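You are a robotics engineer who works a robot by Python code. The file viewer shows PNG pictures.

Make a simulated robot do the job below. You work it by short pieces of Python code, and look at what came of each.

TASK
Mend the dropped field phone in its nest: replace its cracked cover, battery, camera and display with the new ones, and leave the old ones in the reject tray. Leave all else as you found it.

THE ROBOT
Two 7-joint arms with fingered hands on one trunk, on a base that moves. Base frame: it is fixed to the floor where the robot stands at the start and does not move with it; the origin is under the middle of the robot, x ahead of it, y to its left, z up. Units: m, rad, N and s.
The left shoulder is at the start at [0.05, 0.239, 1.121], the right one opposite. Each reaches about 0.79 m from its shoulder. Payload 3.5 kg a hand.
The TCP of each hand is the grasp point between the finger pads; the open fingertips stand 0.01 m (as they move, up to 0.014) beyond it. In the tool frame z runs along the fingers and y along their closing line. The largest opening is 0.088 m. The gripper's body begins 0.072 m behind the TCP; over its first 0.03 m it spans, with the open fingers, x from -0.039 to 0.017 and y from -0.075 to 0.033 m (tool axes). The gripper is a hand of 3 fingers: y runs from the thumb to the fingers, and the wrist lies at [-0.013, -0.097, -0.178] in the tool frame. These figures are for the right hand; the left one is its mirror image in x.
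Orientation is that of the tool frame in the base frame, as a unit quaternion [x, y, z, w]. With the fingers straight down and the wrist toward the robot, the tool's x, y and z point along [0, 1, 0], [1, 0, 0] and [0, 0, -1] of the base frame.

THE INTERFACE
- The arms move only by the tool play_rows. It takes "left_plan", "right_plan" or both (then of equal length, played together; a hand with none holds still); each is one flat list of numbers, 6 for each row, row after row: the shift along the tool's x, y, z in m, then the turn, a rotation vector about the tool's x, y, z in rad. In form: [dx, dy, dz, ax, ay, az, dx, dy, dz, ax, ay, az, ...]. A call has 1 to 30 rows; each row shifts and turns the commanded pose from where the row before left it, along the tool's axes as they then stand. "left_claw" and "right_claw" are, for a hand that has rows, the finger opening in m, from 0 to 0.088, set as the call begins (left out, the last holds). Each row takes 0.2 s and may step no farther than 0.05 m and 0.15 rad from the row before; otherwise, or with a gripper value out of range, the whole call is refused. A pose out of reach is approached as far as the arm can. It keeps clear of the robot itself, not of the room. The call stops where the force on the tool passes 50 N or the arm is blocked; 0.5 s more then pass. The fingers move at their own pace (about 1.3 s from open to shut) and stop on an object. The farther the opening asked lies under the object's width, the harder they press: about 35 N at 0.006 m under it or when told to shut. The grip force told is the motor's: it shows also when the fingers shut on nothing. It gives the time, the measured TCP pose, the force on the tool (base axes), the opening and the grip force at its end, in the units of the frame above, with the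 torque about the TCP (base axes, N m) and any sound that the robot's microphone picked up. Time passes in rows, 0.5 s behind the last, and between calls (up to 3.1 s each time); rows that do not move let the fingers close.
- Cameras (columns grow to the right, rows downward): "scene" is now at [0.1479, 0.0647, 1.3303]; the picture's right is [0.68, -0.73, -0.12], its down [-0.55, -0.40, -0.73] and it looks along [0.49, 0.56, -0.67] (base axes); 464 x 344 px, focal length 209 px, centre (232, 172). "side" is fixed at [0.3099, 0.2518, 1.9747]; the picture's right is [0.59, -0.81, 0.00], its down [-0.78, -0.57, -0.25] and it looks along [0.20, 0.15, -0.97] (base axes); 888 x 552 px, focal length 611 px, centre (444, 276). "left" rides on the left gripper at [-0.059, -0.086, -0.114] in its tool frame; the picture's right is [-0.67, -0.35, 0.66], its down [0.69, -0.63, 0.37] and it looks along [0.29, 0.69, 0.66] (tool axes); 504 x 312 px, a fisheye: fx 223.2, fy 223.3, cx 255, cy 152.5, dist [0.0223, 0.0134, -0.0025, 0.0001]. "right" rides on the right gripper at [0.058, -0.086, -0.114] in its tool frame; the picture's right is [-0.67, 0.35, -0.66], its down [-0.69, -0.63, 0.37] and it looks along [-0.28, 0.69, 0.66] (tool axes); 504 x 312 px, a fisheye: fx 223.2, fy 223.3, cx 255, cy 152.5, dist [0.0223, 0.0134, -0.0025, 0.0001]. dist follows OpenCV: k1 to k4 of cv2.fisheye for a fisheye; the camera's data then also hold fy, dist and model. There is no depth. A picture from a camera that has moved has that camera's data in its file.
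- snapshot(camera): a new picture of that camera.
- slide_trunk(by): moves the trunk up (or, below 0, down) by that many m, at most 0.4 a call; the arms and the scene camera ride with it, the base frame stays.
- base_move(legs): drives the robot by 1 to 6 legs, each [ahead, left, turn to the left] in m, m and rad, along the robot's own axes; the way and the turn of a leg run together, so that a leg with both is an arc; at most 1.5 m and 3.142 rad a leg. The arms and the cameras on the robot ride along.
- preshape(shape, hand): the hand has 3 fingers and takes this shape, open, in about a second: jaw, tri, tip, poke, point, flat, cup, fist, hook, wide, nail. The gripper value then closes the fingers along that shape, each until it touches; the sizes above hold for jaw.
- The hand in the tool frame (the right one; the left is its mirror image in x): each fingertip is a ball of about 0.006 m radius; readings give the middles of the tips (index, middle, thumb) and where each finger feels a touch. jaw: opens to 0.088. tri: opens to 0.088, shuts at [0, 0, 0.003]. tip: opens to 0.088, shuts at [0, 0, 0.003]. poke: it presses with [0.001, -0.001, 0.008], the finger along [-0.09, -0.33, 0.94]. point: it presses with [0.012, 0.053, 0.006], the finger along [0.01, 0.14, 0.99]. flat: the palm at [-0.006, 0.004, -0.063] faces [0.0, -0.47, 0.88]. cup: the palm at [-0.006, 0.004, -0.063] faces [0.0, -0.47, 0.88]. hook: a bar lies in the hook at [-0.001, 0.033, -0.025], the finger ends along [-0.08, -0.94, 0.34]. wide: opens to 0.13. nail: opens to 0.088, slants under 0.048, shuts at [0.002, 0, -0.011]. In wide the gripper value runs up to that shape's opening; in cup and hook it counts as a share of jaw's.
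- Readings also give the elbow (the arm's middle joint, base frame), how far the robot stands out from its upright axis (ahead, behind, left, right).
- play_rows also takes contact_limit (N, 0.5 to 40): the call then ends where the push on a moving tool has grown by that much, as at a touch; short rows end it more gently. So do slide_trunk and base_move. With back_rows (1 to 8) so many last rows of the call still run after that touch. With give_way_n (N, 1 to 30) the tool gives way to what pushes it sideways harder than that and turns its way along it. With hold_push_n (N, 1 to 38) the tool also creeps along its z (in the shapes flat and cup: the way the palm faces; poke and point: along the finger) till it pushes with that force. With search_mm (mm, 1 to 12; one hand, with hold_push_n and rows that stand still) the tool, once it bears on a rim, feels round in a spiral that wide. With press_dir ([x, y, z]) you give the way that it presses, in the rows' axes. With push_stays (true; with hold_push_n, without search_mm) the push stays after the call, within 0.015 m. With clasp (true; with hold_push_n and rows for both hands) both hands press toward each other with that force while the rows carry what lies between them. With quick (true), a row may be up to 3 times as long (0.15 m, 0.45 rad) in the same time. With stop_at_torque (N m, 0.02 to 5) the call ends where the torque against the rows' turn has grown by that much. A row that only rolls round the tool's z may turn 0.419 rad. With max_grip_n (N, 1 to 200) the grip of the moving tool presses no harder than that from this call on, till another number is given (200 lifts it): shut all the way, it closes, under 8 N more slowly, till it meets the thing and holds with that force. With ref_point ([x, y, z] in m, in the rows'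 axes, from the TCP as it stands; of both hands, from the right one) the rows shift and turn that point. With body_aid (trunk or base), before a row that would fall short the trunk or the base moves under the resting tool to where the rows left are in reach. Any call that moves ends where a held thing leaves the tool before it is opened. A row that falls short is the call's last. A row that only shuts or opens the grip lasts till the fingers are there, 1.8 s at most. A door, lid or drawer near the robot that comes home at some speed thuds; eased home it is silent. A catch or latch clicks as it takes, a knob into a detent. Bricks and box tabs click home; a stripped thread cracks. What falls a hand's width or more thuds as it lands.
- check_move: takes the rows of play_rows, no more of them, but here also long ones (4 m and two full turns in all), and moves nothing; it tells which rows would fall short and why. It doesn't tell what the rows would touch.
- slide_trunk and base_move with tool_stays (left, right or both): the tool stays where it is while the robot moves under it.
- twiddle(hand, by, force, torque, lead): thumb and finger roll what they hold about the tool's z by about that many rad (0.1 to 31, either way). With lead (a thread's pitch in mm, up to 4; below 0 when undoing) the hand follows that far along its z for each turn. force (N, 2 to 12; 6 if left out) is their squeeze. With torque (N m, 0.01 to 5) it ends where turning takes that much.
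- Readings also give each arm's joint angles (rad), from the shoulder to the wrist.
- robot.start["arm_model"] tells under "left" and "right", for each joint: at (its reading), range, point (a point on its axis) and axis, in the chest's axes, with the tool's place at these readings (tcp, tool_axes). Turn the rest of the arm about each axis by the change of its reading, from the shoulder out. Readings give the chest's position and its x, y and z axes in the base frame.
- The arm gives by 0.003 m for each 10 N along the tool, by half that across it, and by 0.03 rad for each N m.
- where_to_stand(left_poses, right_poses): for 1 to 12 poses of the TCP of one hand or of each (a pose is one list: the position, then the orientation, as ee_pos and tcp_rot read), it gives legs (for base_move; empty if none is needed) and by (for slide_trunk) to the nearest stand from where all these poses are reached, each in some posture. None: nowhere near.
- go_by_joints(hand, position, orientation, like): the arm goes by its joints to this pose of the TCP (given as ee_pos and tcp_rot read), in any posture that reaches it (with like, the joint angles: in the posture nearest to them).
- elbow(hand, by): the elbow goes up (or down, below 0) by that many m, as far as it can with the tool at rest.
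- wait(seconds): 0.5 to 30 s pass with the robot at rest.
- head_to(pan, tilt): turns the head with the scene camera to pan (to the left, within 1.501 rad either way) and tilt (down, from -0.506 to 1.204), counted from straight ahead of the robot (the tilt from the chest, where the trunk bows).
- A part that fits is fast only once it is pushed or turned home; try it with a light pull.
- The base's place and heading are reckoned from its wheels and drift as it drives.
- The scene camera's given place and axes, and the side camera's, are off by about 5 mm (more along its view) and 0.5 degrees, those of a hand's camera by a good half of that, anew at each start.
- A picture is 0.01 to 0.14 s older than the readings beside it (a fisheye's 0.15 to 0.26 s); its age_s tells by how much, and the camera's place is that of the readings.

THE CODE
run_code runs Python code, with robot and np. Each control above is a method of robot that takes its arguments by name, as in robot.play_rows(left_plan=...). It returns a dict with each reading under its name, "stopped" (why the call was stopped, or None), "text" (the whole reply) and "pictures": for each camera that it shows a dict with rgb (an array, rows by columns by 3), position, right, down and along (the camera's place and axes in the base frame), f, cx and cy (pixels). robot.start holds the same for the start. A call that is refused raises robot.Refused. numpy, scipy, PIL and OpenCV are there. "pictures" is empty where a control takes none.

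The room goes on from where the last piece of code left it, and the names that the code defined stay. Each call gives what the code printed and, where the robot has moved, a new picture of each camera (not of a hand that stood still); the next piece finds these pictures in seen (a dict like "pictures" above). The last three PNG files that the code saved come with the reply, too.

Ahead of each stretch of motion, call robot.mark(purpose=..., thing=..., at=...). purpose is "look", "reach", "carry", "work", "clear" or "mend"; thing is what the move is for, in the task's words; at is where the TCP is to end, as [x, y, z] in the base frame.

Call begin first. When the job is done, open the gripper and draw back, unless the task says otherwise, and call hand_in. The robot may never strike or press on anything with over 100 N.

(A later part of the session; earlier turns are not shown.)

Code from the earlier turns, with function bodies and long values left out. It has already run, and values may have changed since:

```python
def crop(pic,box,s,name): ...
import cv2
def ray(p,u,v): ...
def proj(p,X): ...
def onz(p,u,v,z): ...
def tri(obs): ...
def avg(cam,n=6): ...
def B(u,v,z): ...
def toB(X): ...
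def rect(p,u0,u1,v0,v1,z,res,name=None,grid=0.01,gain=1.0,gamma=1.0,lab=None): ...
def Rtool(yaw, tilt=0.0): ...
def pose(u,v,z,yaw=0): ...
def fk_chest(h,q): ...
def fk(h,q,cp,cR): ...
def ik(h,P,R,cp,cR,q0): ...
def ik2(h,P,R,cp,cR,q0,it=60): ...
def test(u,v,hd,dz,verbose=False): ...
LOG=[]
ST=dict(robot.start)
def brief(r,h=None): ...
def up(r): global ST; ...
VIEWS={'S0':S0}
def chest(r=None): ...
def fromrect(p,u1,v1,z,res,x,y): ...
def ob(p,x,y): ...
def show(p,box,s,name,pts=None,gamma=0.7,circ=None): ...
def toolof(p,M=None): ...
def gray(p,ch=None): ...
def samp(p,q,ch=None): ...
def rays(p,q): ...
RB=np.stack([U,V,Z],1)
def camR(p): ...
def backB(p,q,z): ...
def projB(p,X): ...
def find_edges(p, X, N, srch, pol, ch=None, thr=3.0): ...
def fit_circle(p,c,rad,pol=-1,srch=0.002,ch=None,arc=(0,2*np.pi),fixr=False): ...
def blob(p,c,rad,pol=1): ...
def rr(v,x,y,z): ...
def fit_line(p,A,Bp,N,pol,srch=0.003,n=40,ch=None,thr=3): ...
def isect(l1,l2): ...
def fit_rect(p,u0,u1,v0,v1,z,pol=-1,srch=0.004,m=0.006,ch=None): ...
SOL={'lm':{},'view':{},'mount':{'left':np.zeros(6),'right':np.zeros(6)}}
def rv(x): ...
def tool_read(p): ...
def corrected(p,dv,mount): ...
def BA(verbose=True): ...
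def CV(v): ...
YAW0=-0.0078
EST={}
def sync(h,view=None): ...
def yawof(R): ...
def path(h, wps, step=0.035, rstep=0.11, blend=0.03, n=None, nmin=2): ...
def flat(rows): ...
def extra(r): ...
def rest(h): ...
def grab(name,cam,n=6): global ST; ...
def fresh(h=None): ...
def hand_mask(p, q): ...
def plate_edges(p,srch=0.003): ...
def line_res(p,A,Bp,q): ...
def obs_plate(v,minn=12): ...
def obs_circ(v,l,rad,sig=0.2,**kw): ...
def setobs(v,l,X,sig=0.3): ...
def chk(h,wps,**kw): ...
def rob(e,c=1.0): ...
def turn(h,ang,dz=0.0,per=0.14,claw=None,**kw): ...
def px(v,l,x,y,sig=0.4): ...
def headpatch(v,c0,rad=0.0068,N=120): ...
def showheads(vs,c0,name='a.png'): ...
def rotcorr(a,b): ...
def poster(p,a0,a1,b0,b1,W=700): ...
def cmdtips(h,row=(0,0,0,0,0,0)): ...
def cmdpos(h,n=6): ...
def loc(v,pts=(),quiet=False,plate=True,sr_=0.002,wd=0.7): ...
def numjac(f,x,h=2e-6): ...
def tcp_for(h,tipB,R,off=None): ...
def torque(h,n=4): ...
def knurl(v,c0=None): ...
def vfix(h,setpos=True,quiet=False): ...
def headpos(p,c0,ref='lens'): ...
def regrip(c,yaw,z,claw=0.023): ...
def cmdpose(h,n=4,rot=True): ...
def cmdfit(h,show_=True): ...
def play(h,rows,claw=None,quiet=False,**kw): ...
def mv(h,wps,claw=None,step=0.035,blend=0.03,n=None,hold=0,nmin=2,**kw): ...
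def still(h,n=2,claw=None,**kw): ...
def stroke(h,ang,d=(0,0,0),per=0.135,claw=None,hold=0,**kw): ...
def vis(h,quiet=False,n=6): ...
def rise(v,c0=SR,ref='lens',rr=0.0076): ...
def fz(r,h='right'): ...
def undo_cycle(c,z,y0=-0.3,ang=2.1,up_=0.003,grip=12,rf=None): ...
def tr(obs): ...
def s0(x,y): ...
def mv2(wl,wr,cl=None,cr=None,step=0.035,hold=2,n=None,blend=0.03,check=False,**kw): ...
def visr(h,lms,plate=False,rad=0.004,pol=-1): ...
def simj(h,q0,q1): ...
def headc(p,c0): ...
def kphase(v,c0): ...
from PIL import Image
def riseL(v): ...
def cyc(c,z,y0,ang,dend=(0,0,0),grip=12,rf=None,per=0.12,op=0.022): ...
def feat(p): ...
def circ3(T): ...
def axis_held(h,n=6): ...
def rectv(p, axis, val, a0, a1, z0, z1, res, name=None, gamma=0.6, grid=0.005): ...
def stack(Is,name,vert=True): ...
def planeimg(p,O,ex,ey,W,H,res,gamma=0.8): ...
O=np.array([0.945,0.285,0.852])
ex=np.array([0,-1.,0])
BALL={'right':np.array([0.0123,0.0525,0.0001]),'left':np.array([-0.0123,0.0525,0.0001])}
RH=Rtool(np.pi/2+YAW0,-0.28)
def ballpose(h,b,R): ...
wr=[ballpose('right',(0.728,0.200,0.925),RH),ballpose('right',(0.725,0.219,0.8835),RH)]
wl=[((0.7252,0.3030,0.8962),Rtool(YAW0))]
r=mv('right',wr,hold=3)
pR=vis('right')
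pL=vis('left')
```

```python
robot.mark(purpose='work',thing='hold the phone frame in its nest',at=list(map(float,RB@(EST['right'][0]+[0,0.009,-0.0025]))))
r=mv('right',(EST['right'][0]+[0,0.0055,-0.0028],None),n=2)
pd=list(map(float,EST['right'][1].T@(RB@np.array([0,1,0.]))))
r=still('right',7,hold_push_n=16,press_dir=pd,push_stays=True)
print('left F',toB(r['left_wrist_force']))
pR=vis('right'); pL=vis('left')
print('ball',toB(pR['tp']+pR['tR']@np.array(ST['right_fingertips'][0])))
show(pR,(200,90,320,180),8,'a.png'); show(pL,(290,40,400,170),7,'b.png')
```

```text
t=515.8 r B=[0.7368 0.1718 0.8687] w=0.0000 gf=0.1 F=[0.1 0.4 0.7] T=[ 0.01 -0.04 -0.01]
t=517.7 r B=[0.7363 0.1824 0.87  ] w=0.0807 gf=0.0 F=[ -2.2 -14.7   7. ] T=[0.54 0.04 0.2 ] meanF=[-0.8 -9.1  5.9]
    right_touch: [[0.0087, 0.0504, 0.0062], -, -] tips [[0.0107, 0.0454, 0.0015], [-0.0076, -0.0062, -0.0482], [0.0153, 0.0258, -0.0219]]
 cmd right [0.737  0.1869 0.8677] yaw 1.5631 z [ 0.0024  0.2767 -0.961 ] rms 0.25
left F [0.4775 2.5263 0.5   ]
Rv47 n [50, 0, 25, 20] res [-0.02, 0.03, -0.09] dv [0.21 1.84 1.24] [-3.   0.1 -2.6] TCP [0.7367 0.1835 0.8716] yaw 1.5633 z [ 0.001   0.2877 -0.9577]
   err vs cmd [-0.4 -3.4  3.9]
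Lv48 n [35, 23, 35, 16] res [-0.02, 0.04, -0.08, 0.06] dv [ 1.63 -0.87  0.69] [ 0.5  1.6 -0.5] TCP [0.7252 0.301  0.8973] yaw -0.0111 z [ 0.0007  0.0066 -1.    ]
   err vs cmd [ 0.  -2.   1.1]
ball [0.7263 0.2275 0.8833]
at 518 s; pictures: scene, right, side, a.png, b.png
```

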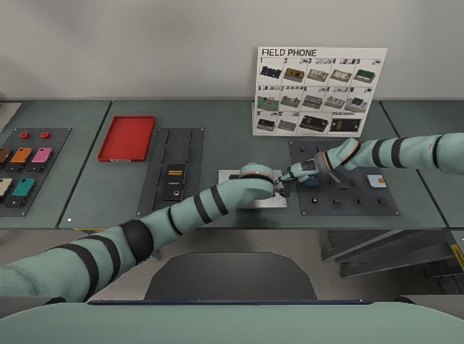

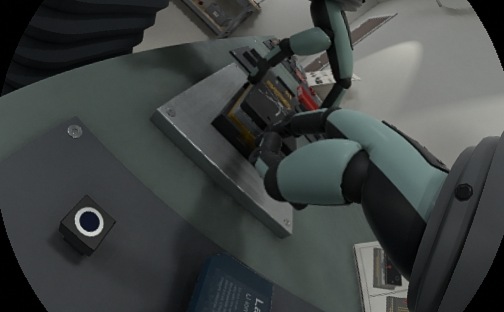

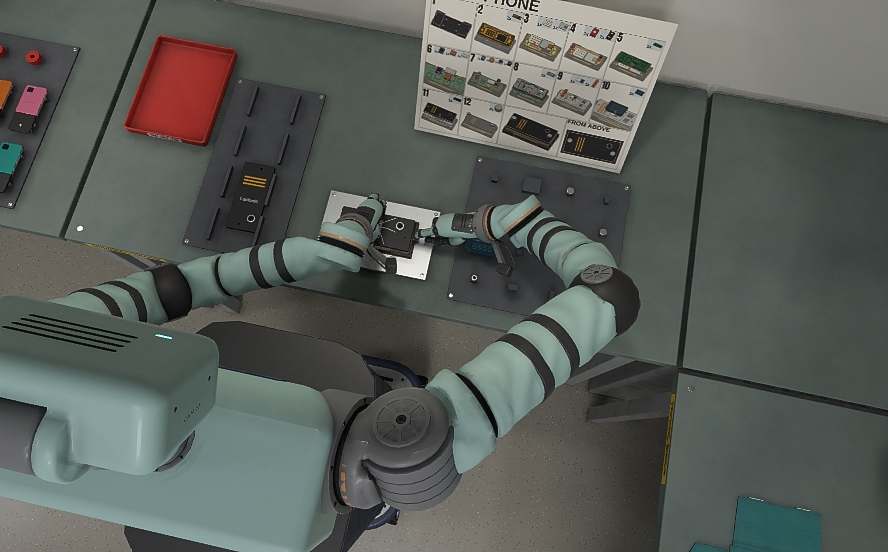

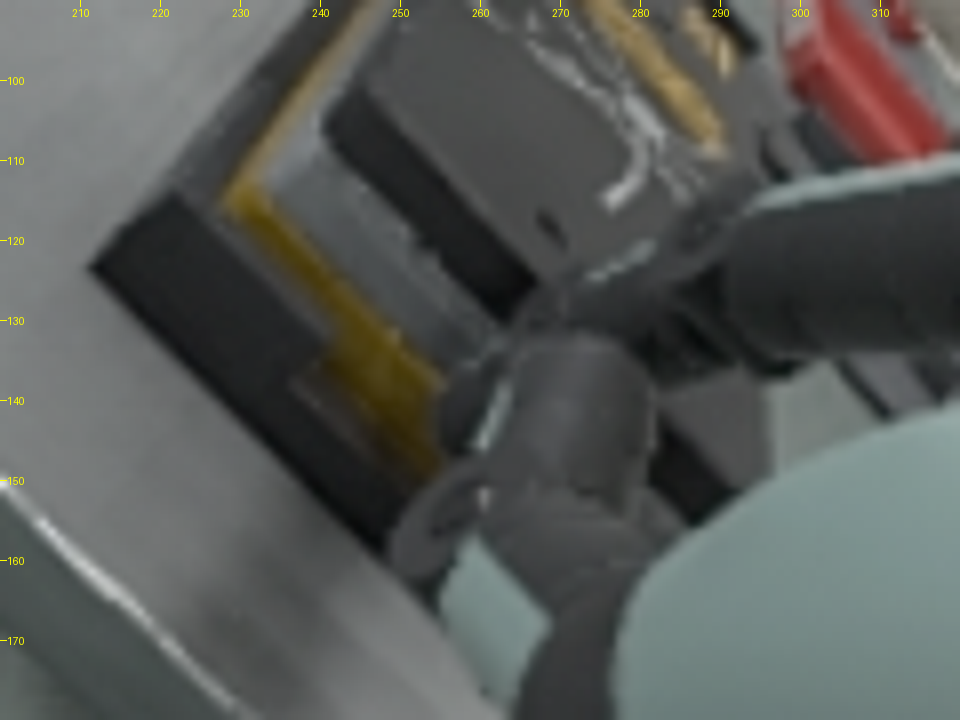

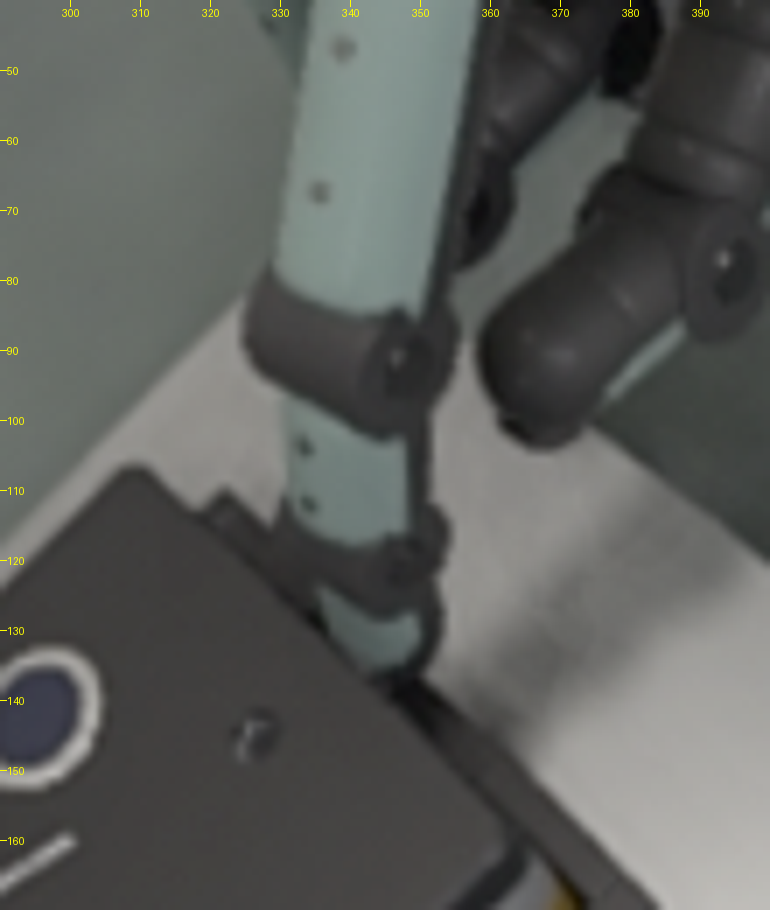

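```python
def cov(p):
    c,r_,e,n=fit_circle(p,SOL['lm']['crack'],0.0044,srch=0.003,fixr=True); c2,r_,e2,n=fit_circle(p,SOL['lm']['lens'],0.0076,srch=0.003,fixr=True)
    print('crack',np.round((c-SOL['lm']['crack'])[:2]*1e3,1),round(e,2),'lens',np.round((c2-SOL['lm']['lens'])[:2]*1e3,1),round(e2,2))
cov(CV('Lv43')); cov(pL); cmdfit('left')
robot.mark(purpose='work',thing='pull the cracked cover off',at=list(map(float,B(0.725,0.3025,0.901))))
r=mv('left',(EST['left'][0]+[0,0,0.004],None),n=4,hold=3,claw=0.05,max_grip_n=20)
print('right F',toB(r['right_wrist_force']))
pL=vis('left'); pR=vis('right'); cov(pL)
stack([rectv(pL,'u',0.695,0.225,0.315,0.858,0.908,0.0001),rectv(pR,'v',0.233,0.68,0.77,0.858,0.908,0.0001)],'a.png')
```

```text
crack [0.4 0.5] 0.11 lens [0.5 0.5] 0.11
crack [0.3 0.2] 0.11 lens [0.4 0.1] 0.12
 cmd left [0.725  0.3034 0.8963] yaw -0.0077 z [ 0.     -0.0003 -1.    ] rms 0.26
t=519.7 l B=[0.7254 0.3004 0.9024] w=0.0467 gf=0.5 F=[0.2 0.  6.5] T=[ 0.02 -0.12 -0.04] meanF=[0.1 0.9 5.5]
    left_touch: [[-0.0045, 0.0317, 0.0078], [0.0111, 0.0307, 0.0087], [0.0021, -0.0287, 0.008]] tips [[-0.0055, 0.0314, 0.0039], [0.0092, 0.0307, 0.0036], [-0.0003, -0.0284, 0.0024]]
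right F [ -0.2692 -18.4073  -0.6   ]
Lv49 n [35, 24, 40, 17] res [-0.07, 0.03, -0.07, 0.03] dv [ 1.08 -0.67  1.21] [ 0.6  1.2 -0.9] TCP [0.7262 0.3003 0.9036] yaw -0.0127 z [ 0.0009 -0.0012 -1.    ]
   err vs cmd [ 1.2 -3.1  3.3]
Rv50 n [50, 0, 25, 18] res [0.0, 0.01, -0.05] dv [1.18 0.76 0.25] [-1.3 -0.5 -0.5] TCP [0.7368 0.1775 0.8687] yaw 1.5643 z [ 0.003   0.2788 -0.9603]
   err vs cmd [-0.2 -9.4  1. ]
crack [0.5 0.1] 0.13 lens [0.4 0.2] 0.15
at 520 s; pictures: scene, right, left, side, a.png
```

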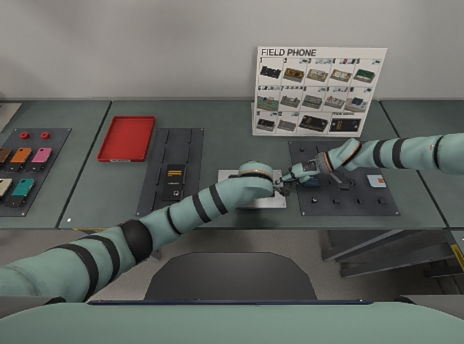

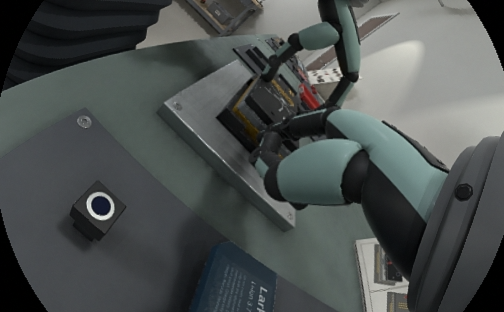

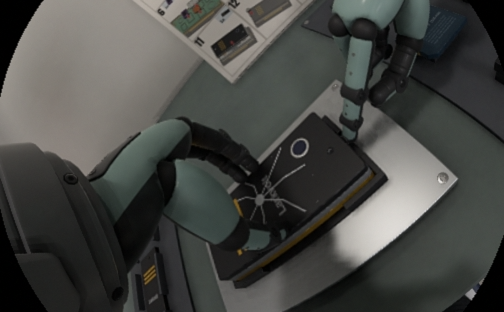

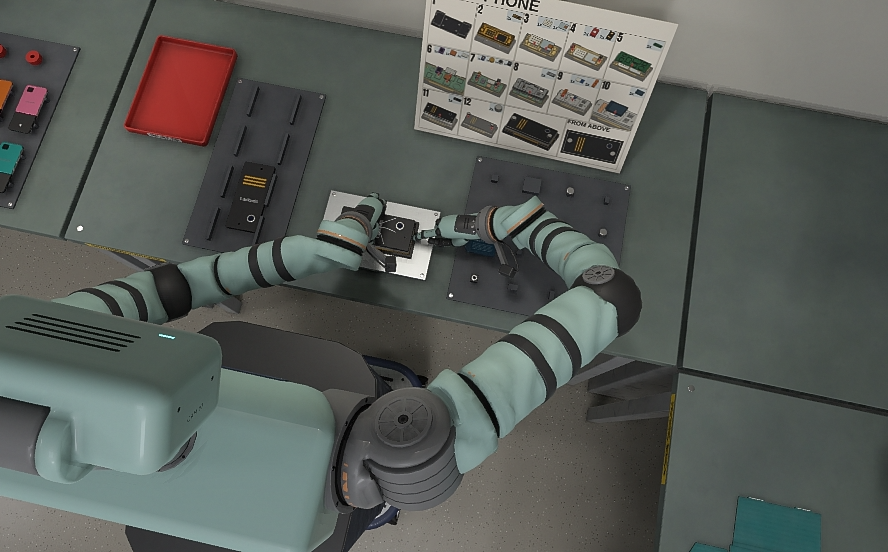

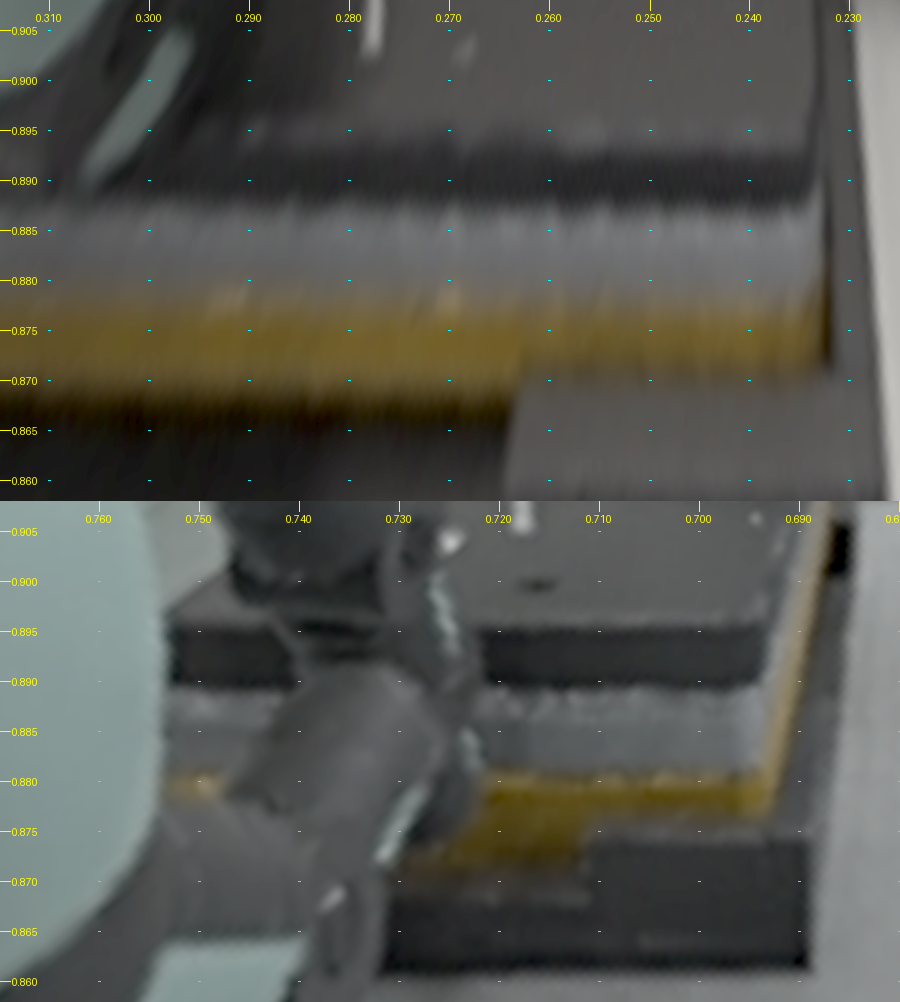

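```python
robot.mark(purpose='mend',thing='cracked cover (grip slipped)',at=list(map(float,B(0.725,0.3025,0.895))))
cmdfit('left')
r=mv('left',((0.7252,0.3030,0.9035),Rtool(YAW0)),n=2,claw=0.074)
cmdfit('left')
r=mv('left',((0.7252,0.3032,0.8945),Rtool(YAW0)),n=3,hold=3)
print('right F',toB(r['right_wrist_force']),r['right_fingertips'][0],r.get('right_touch'))
pL=vis('left'); print(ST['left_fingertips'])
```

```text
cmd left [0.725  0.3032 0.9003] yaw -0.0074 z [-0.0002 -0.0005 -1.    ] rms 0.26
t=521.5 l B=[0.7249 0.3051 0.903 ] w=0.0761 gf=0.1 F=[-0.6 -0.7 -0.3] T=[ 0.02  0.   -0.02]
 cmd left [0.7252 0.303  0.9037] yaw -0.0076 z [ 0.0004  0.0004 -1.    ] rms 0.25
t=523.2 l B=[0.726  0.3033 0.8949] w=0.0761 gf=0.2 F=[0.6 0.2 0.1] T=[ 0.    0.01 -0.06] meanF=[-0.1 -0.1 -0.1]
right F [ -1.2337 -13.4788   0.8   ] [0.011, 0.051, -0.0004] [[0.009, 0.0561, 0.0053], None, None]
Lv51 n [34, 24, 39, 17] res [-0.0, 0.03, 0.01, 0.03] dv [ 0.65 -0.14  0.04] [0.7 1.8 0.3] TCP [0.7266 0.3033 0.8944] yaw -0.0116 z [-0.0016  0.0015 -1.    ]
   err vs cmd [ 1.4  0.1 -0.1]
[[-0.0054, 0.043, 0.0038], [0.0086, 0.0438, 0.0028], [-0.0003, -0.0441, 0.0031]]
at 523 s; pictures: scene, right, left, side
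```

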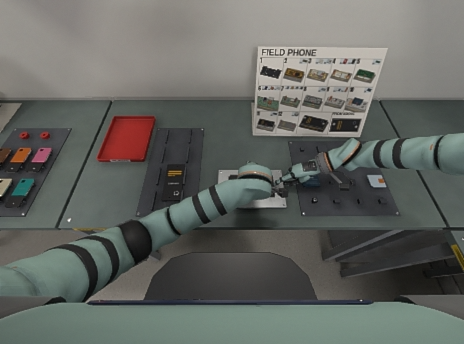

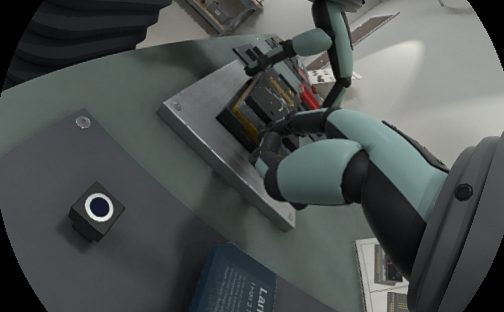

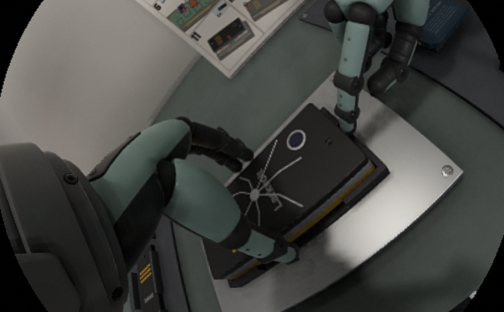

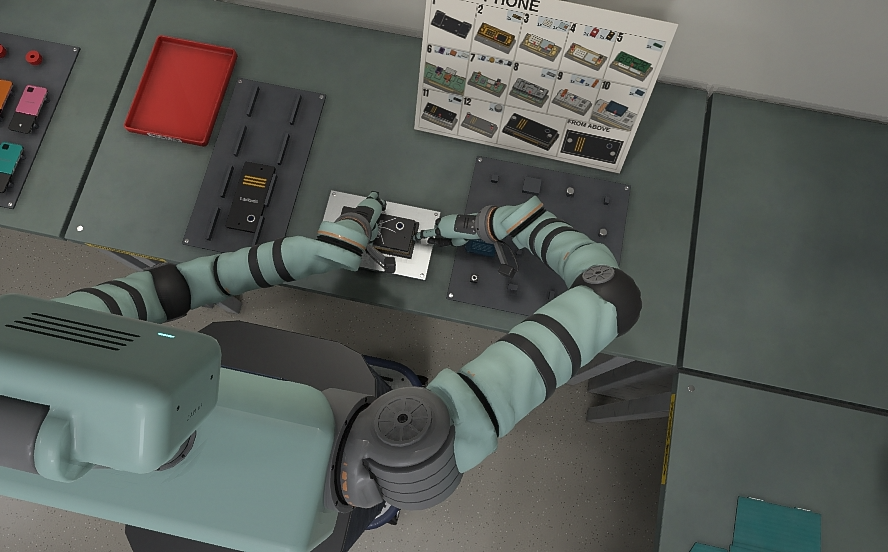

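```python
r=mv('left',(EST['left'][0]+[-0.0007,0,0],None),n=1,hold=2,claw=0.05,max_grip_n=20); cmdfit('left')
pA=vis('left')
robot.mark(purpose='work',thing='pull the cracked cover off',at=list(map(float,B(0.725,0.3025,0.899))))
r=mv('left',(EST['left'][0]+[0,0,0.004],None),n=4,hold=3)
print('right F',toB(r['right_wrist_force']))
pL=vis('left'); pR=vis('right'); cov(pL)
stack([rectv(pL,'u',0.695,0.225,0.315,0.858,0.908,0.0001),rectv(pR,'v',0.233,0.68,0.77,0.858,0.908,0.0001)],'a.png')
```

```text
t=524.9 l B=[0.7249 0.3046 0.8946] w=0.0571 gf=20.1 F=[ 0.6  0.8 -0.2] T=[ 0.02 -0.02 -0.04] meanF=[1.  0.4 0.3]
    left_touch: [[-0.0049, 0.0313, 0.0032], [0.0091, 0.0308, 0.0027], [0.0001, -0.0309, 0.0017]] tips [[-0.0052, 0.0345, 0.0041], [0.0092, 0.0352, 0.0031], [0.0004, -0.0339, 0.0032]]
 cmd left [0.7244 0.3034 0.8941] yaw -0.0079 z [-0.0001 -0.0001 -1.    ] rms 0.22
Lv52 n [35, 24, 40, 16] res [-0.04, 0.01, -0.0, 0.04] dv [ 1.14 -1.14 -0.49] [ 0.3  1.5 -1.1] TCP [0.7259 0.303  0.8946] yaw -0.0117 z [-0.0029  0.0008 -1.    ]
   err vs cmd [ 1.4 -0.4  0.4]
t=526.6 l B=[0.7251 0.3031 0.8969] w=0.0563 gf=20.1 F=[ 2.6  0.4 -3.8] T=[-0.01 -0.03  0.01] meanF=[ 2.6  0.5 -3.8]
    left_touch: [[-0.004, 0.0318, 0.0033], [0.0097, 0.0325, 0.0027], [0.0012, -0.0296, 0.002]] tips [[-0.0038, 0.0338, 0.0027], [0.0092, 0.0352, 0.0031], [0.0007, -0.0337, 0.0036]]
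right F [ -1.0399 -18.1705   2.4   ]
Lv53 n [35, 21, 40, 16] res [-0.04, 0.21, -0.05, 0.08] dv [ 1.3  -0.52  0.22] [ 1.2  2.6 -0.6] TCP [0.7254 0.3031 0.8967] yaw -0.0102 z [-0.0033  0.0015 -1.    ]
   err vs cmd [ 1.  -0.3 -1.4]
Rv54 n [50, 0, 25, 22] res [-0.01, 0.03, -0.1] dv [-0.04  0.5   0.18] [-1.6 -0.1 -1.2] TCP [0.7372 0.175  0.8691] yaw 1.5658 z [ 0.0022  0.2815 -0.9597]
   err vs cmd [  0.1 -11.9   1.4]
crack [1.6 1.6] 0.13 lens [2.9 1.3] 0.32
at 527 s; pictures: scene, right, left, side, a.png
```

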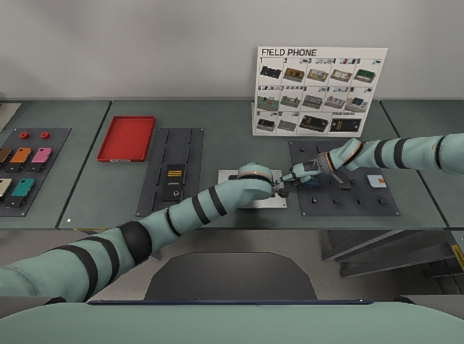

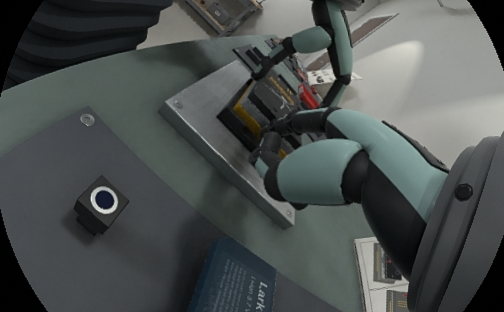

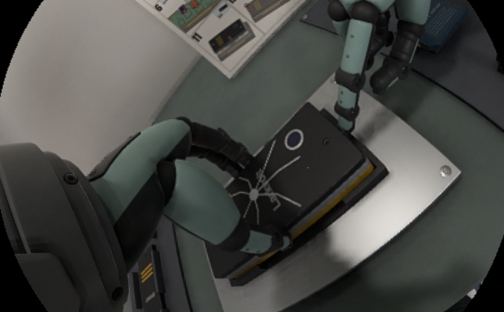

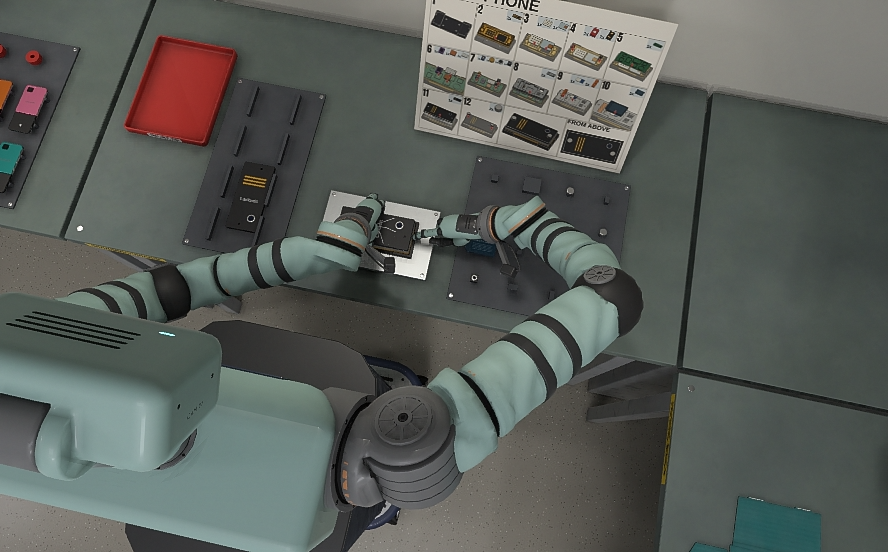

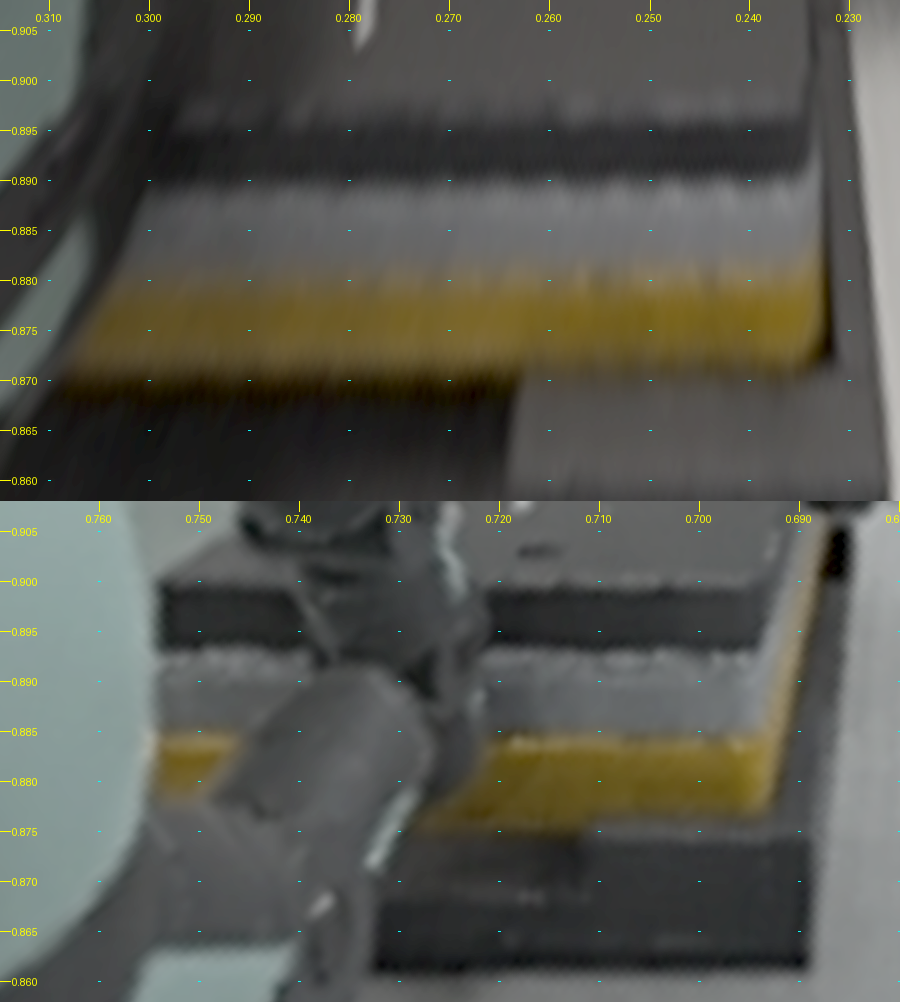

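```python
for l in LOG[-8:]:
    print(l['time_s'],l['right_fingertips'][0],l.get('right_touch'),np.round(toB(l['right_wrist_force']),1),l.get('right_mean force'),toB(l['right_ee_pos']))
for v in ('Rv45','Rv47','Rv50','Rv54'):
    p=CV(v); print(v,VIEWS[v]['tips'][0],toB(p['tp']+p['tR']@VIEWS[v]['tips'][0]))
Is=[]
for v in ('Rv47','Rv50','Rv54'):
    show(CV(v),(225,100,305,165),6,'t.png'); Is.append(Image.open('t.png').copy())
stack(Is,'a.png',vert=False)
Is=[]
for v in ('Lv48','Lv52','Lv53'):
    show(CV(v),(300,60,380,160),6,'t.png'); Is.append(Image.open('t.png').copy())
stack(Is,'b.png',vert=False)
```

```text
515.0 [0.0109, 0.0526, 0.0001] None [ 0.  -0.7  0.4] [0.22, -0.24, -0.24] [0.7363 0.1688 0.87  ]
515.8 [0.0109, 0.0526, 0.0001] None [0.1 0.4 0.7] None [0.7368 0.1718 0.8687]
517.7 [0.0107, 0.0454, 0.0015] [[0.0087, 0.0504, 0.0062], None, None] [ -2.2 -14.7   7. ] [3.03, -8.59, 5.9] [0.7363 0.1824 0.87  ]
519.7 [0.0103, 0.0517, 0.0013] [[0.0088, 0.0573, 0.0052], None, None] [ -0.3 -18.4  -0.6] [7.18, -18.58, 2.02] [0.7365 0.1772 0.8681]
521.5 [0.0119, 0.0545, -0.0044] [[0.0089, 0.059, 0.0008], None, None] [-1.5 -9.4 -0.6] None [0.7369 0.177  0.8691]
523.2 [0.011, 0.051, -0.0004] [[0.009, 0.0561, 0.0053], None, None] [ -1.2 -13.5   0.8] [5.17, -14.02, 1.41] [0.7364 0.1778 0.8685]
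524.9 [0.0123, 0.051, 0.0002] [[0.0089, 0.0569, 0.0044], None, None] [ -0.5 -17.7  -0.1] [6.41, -16.15, 0.61] [0.7366 0.1773 0.8685]
526.6 [0.0116, 0.055, -0.0006] [[0.0096, 0.0598, 0.0029], None, None] [ -1.  -18.2   2.4] [6.09, -16.46, 2.06] [0.7376 0.1747 0.8683]
Rv45 [0.0109 0.0526 0.0001] [0.7265 0.2197 0.8851]
Rv47 [0.0107 0.0454 0.0015] [0.7263 0.2275 0.8833]
Rv50 [0.0103 0.0517 0.0013] [0.7269 0.2276 0.8818]
Rv54 [ 0.0116  0.055  -0.0006] [0.7258 0.2277 0.8851]
at 527 s; pictures: a.png, t.png, b.png
```

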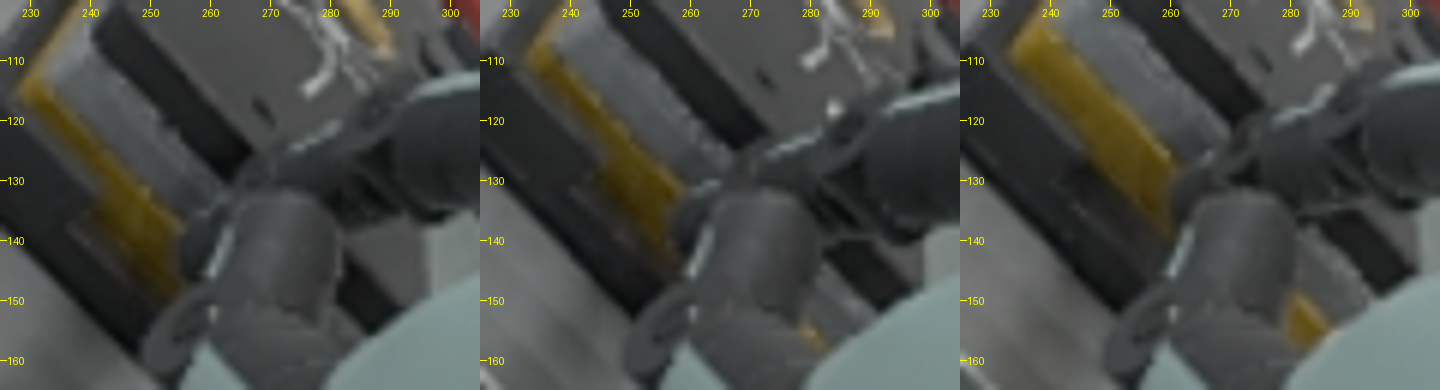

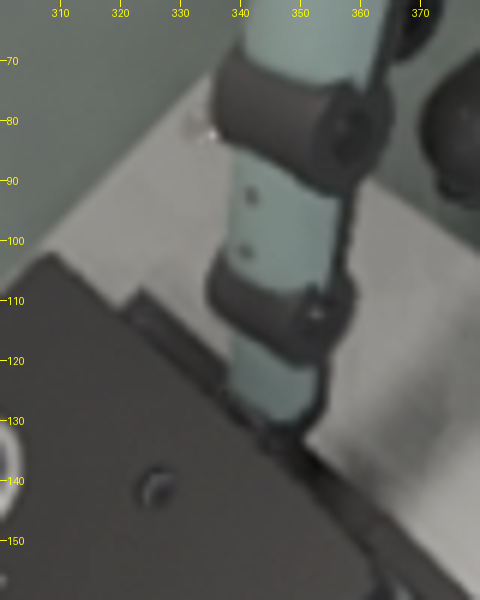

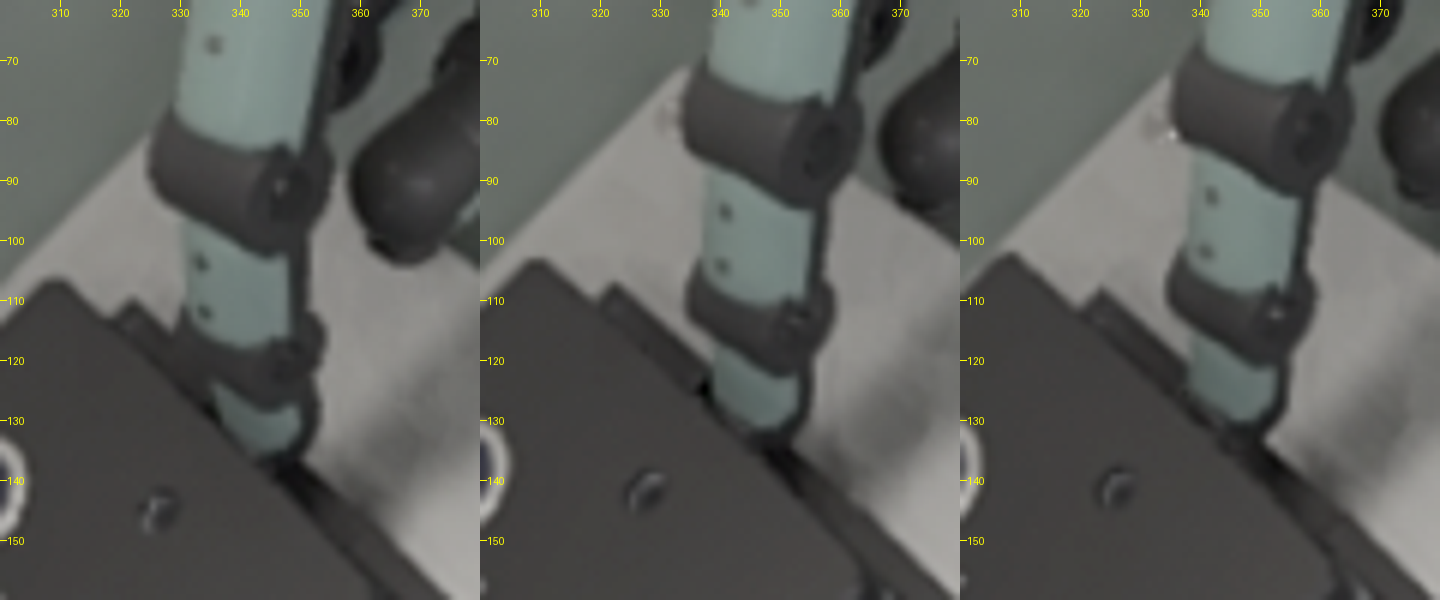

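```python
cmdfit('right')
a=np.radians(25); pd=list(map(float,EST['right'][1].T@(RB@np.array([0,np.cos(a),-np.sin(a)]))))
robot.mark(purpose='work',thing='push the phone frame down off the cracked cover',at=list(map(float,RB@(EST['right'][0]+[0,0.002,-0.005]))))
r=mv('right',(EST['right'][0]+[0,0,-0.004],None),n=4,hold=4,hold_push_n=23,press_dir=pd,push_stays=True)
print('left F',toB(r['left_wrist_force']),r.get('left_mean force'),r['left_grip_width'],toB(r['left_ee_pos']))
pL=vis('left'); pR=vis('right'); cov(pL); print(toB(pR['tp']+pR['tR']@np.array(ST['right_fingertips'][0])))
stack([rectv(pL,'u',0.695,0.225,0.315,0.858,0.908,0.0001),rectv(pR,'v',0.233,0.68,0.77,0.858,0.908,0.0001)],'a.png')
```

```text
cmd right [0.737  0.1797 0.8677] yaw 1.5627 z [ 0.0023  0.2766 -0.961 ] rms 0.22
t=528.4 r B=[0.7363 0.1758 0.8653] w=0.0001 gf=0.0 F=[ -1.8 -25.   10.1] T=[0.88 0.14 0.31] meanF=[ -1.7 -21.5   8.1]
    right_touch: [[0.0098, 0.0592, 0.004], -, -] tips [[0.0115, 0.0535, 0.0014], [-0.0076, -0.0062, -0.0482], [0.0153, 0.0258, -0.0219]]
 cmd right [0.7371 0.1832 0.8622] yaw 1.5631 z [ 0.0025  0.2769 -0.9609] rms 0.27
left F [ 3.5152  0.5033 -7.7   ] [3.09, 1.54, -7.32] 0.0563 [0.7246 0.3048 0.8945]
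Lv55 n [35, 24, 39, 16] res [-0.0, 0.02, -0.09, 0.0] dv [ 0.9  -1.51  0.37] [ 0.3  1.6 -0.4] TCP [0.7252 0.3027 0.8957] yaw -0.0104 z [-0.0041  0.0013 -1.0001]
   err vs cmd [ 0.8 -0.7 -2.4]
Rv56 n [50, 0, 25, 22] res [-0.02, 0.01, -0.16] dv [ 1.11  0.47 -0.18] [-2.1 -0.8 -2.4] TCP [0.7372 0.1764 0.8653] yaw 1.5657 z [ 0.0017  0.2959 -0.9552]
   err vs cmd [ 0.2 -6.9  3.1]
crack [0.3 0.3] 0.13 lens [0.4 0.3] 0.1
[0.726  0.228  0.8798]
at 528 s; pictures: scene, right, side, a.png
```

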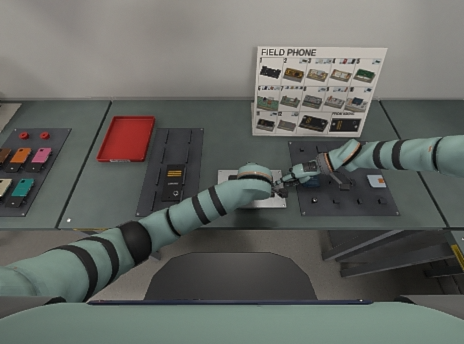

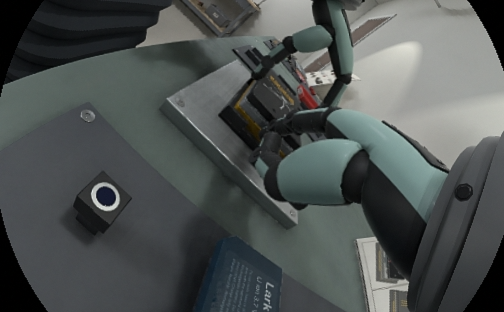

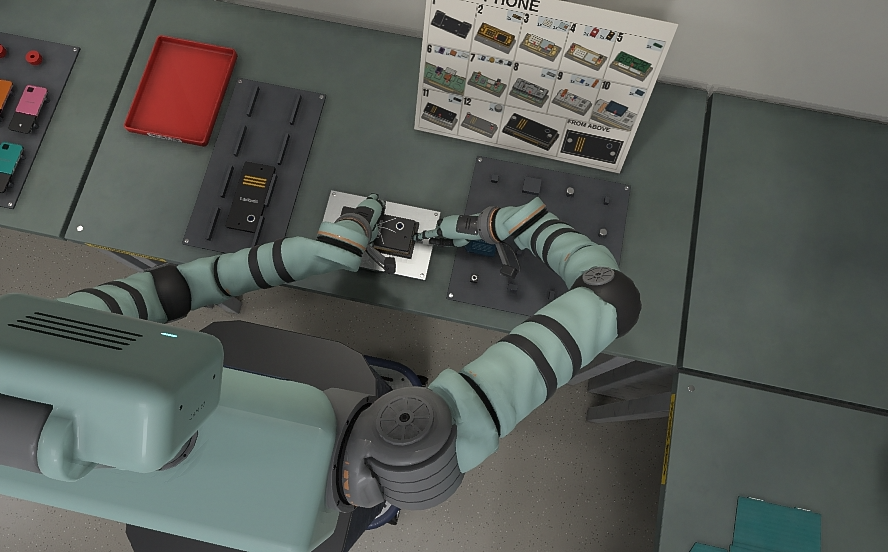

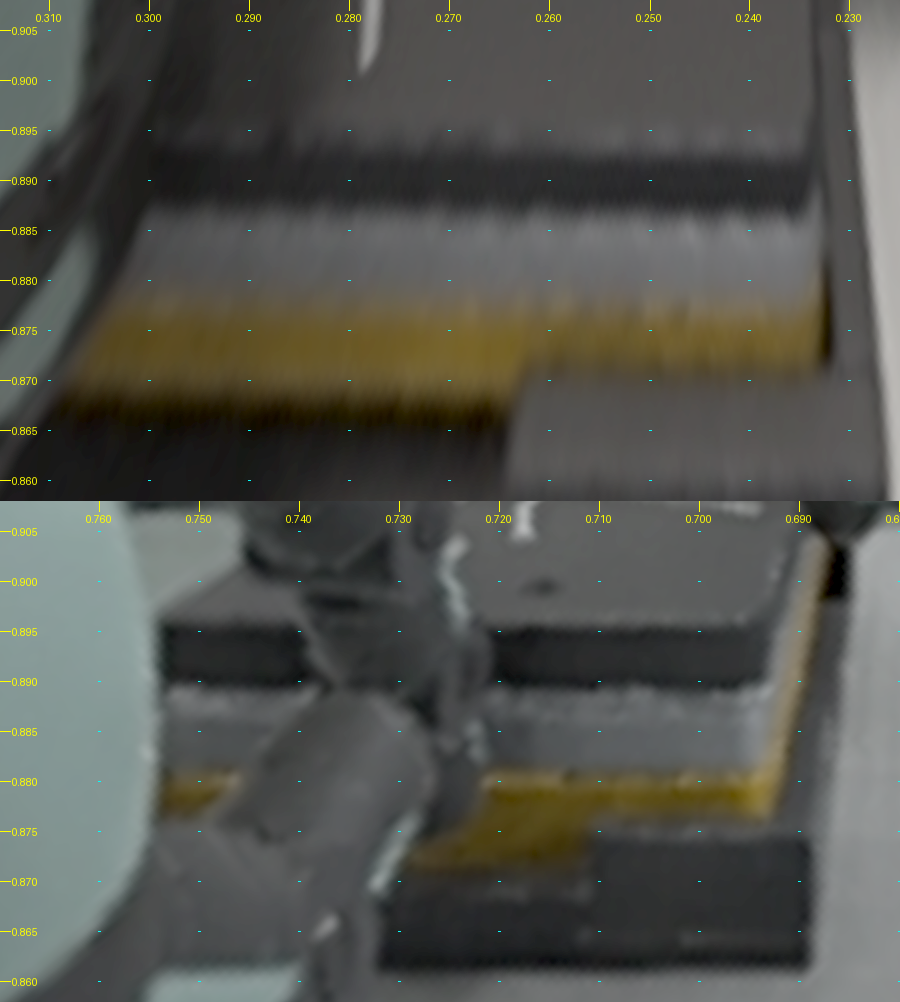

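```python
cmdfit('left')
robot.mark(purpose='work',thing='pull the cracked cover off',at=list(map(float,B(0.725,0.3025,0.901))))
r=mv('left',(EST['left'][0]+[0.0004,0,0.0025],None),n=3,hold=3,claw=0.05,max_grip_n=28)
print('right F',toB(r['right_wrist_force']),r.get('right_mean force'))
pL=vis('left'); pR=vis('right'); cov(pL); print(toB(pR['tp']+pR['tR']@np.array(ST['right_fingertips'][0])))
stack([rectv(pL,'u',0.695,0.225,0.315,0.858,0.908,0.0001),rectv(pR,'v',0.233,0.68,0.77,0.858,0.908,0.0001)],'a.png')
```

```text
cmd left [0.7245 0.3032 0.8984] yaw -0.0076 z [-0.0002 -0.0002 -1.    ] rms 0.26
t=530.1 l B=[0.7247 0.3044 0.9   ] w=0.0540 gf=22.7 F=[-1.1  1.6 -0.7] T=[0.   0.   0.07] meanF=[-0.3  1.6 -0.4]
    left_touch: [[-0.0053, 0.0309, 0.003], [0.0102, 0.0312, 0.0037], [0.0009, -0.0307, 0.002]] tips [[-0.0057, 0.0338, 0.0032], [0.0101, 0.0347, 0.0027], [0.0007, -0.0337, 0.0036]]
  > heard: pop, pop
right F [  0.1315 -17.2717   6.6   ] [8.21, -18.83, 6.22]
Lv57 n [35, 8, 42, 12] res [-0.01, 0.09, -0.05, 0.02] dv [ 1.36 -1.84  0.24] [ 0.7  1.7 -0.2] TCP [0.7259 0.3024 0.9005] yaw -0.0089 z [-0.0022  0.0013 -1.    ]
   err vs cmd [ 1.  -0.8 -0.4]
Rv58 n [50, 0, 25, 19] res [-0.0, -0.01, -0.01] dv [-0.16 -0.07  0.18] [ 0.1 -0.6 -0.9] TCP [0.737  0.1779 0.8647] yaw 1.5652 z [ 0.0001  0.2914 -0.9566]
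   err vs cmd [-0.1 -5.4  2.5]
crack [-1.1  1.6] 0.66 lens [5.2 1.4] 0.4
[0.7258 0.2272 0.8821]
at 530 s; pictures: scene, right, left, side, a.png
```

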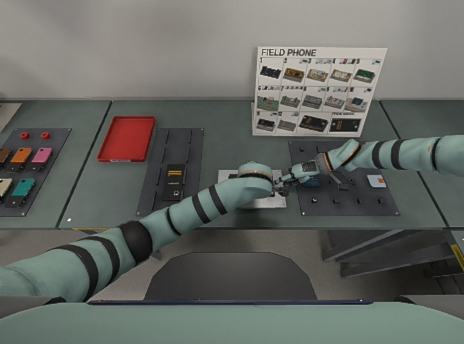

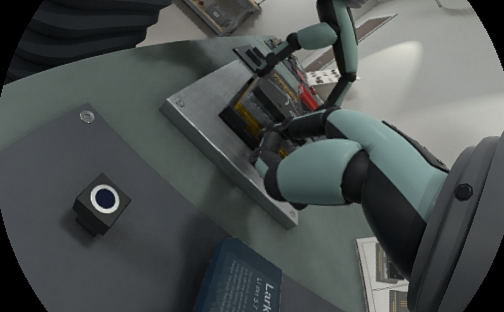

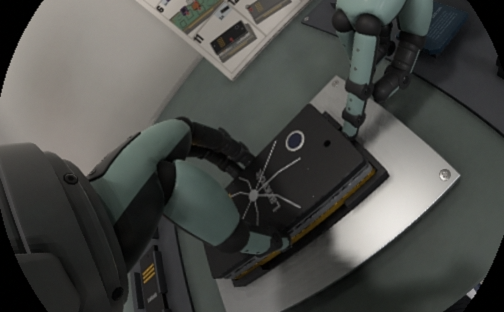

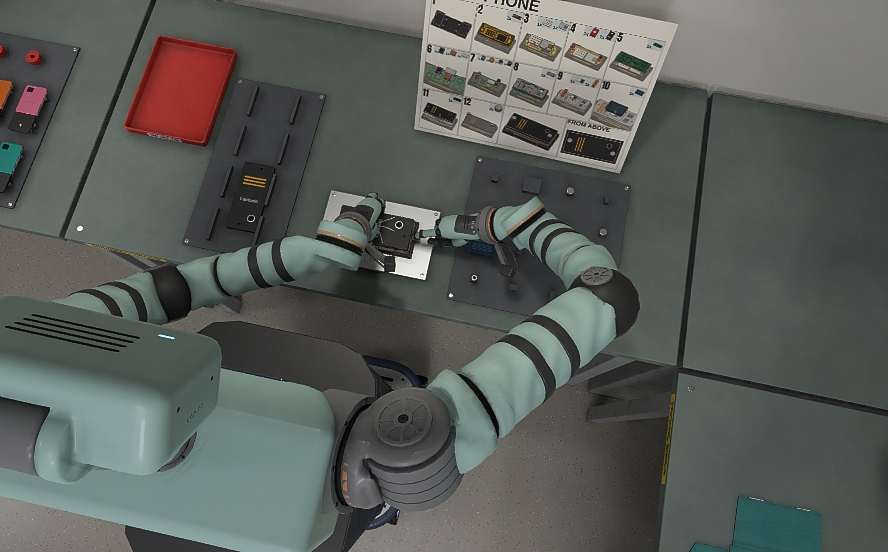

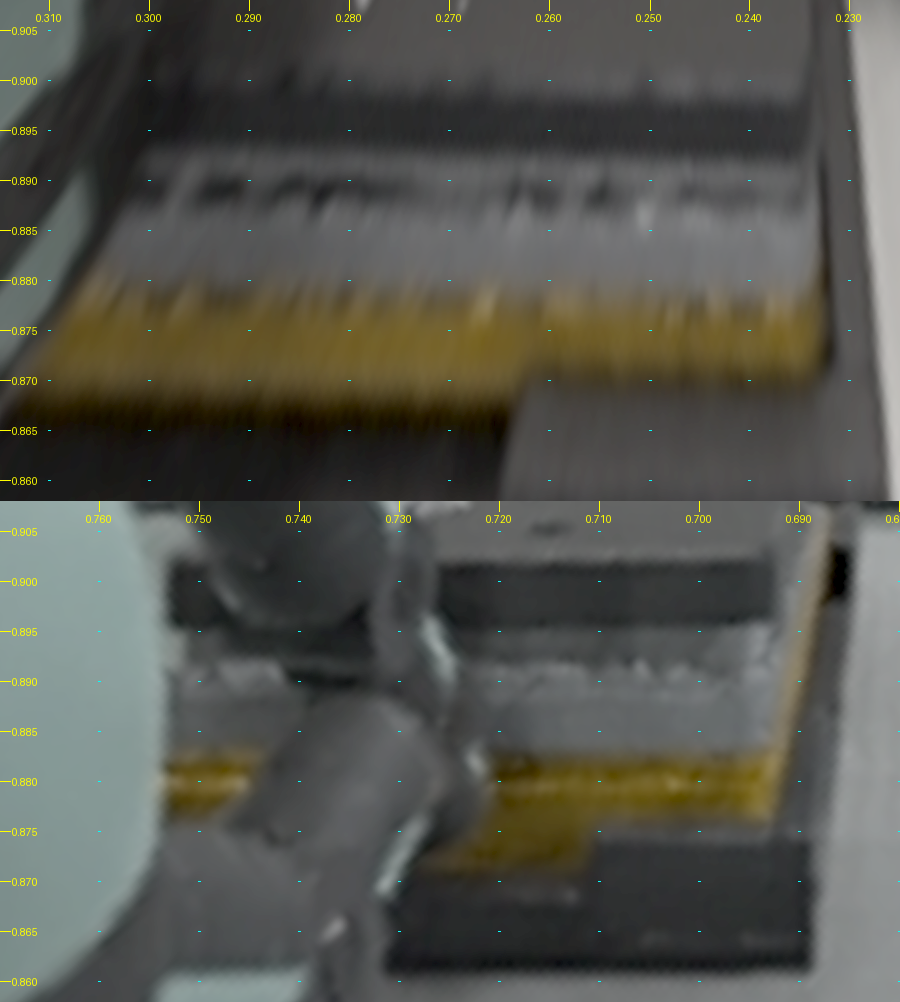

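```python
cmdfit('left')
robot.mark(purpose='carry',thing='cracked cover',at=list(map(float,B(0.955,0.763,0.864))))
r=mv('left',(EST['left'][0]+[0,-0.0004,0.016],None),n=4,hold=2,max_grip_n=16)
print('right F',toB(r['right_wrist_force']),r.get('right_mean force'))
pL=vis('left'); pR=vis('right')
show(pR,(200,50,330,180),7,'a.png'); show(pL,(200,80,420,300),4.5,'b.png')
```

```text
cmd left [0.7247 0.3032 0.9007] yaw -0.0077 z [-0.0006  0.0001 -1.    ] rms 0.29
t=531.9 l B=[0.7237 0.3025 0.9169] w=0.0558 gf=15.7 F=[ 0.1 -0.5  0.1] T=[-0.02 -0.   -0.01] meanF=[-0.1  0.2 -0.2]
    left_touch: [[-0.0046, 0.031, 0.0029], [0.0086, 0.0317, 0.0032], [-0.0002, -0.0315, 0.0016]] tips [[-0.0057, 0.0338, 0.0032], [0.011, 0.0342, 0.0034], [0.0004, -0.035, 0.0025]]
right F [ -0.1636 -19.88    11.5   ] [8.76, -20.06, 11.43]
Lv59 n [37, 13, 40, 14] res [-0.05, 0.2, -0.13, 0.08] dv [ 1.12 -1.59  1.07] [ 1.4  1.9 -0.8] TCP [0.7255 0.3012 0.9175] yaw -0.0121 z [ 0.0002  0.0005 -0.9999]
   err vs cmd [ 0.8 -1.6  0.9]
Rv60 n [50, 0, 25, 15] res [-0.02, 0.03, -0.1] dv [ 0.61  0.08 -0.39] [-1.4  0.2 -2.1] TCP [0.7371 0.1791 0.8659] yaw 1.5636 z [ 0.001   0.301  -0.9537]
   err vs cmd [ 0.  -4.1  3.7]
at 532 s; pictures: scene, left, side, a.png, b.png
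```

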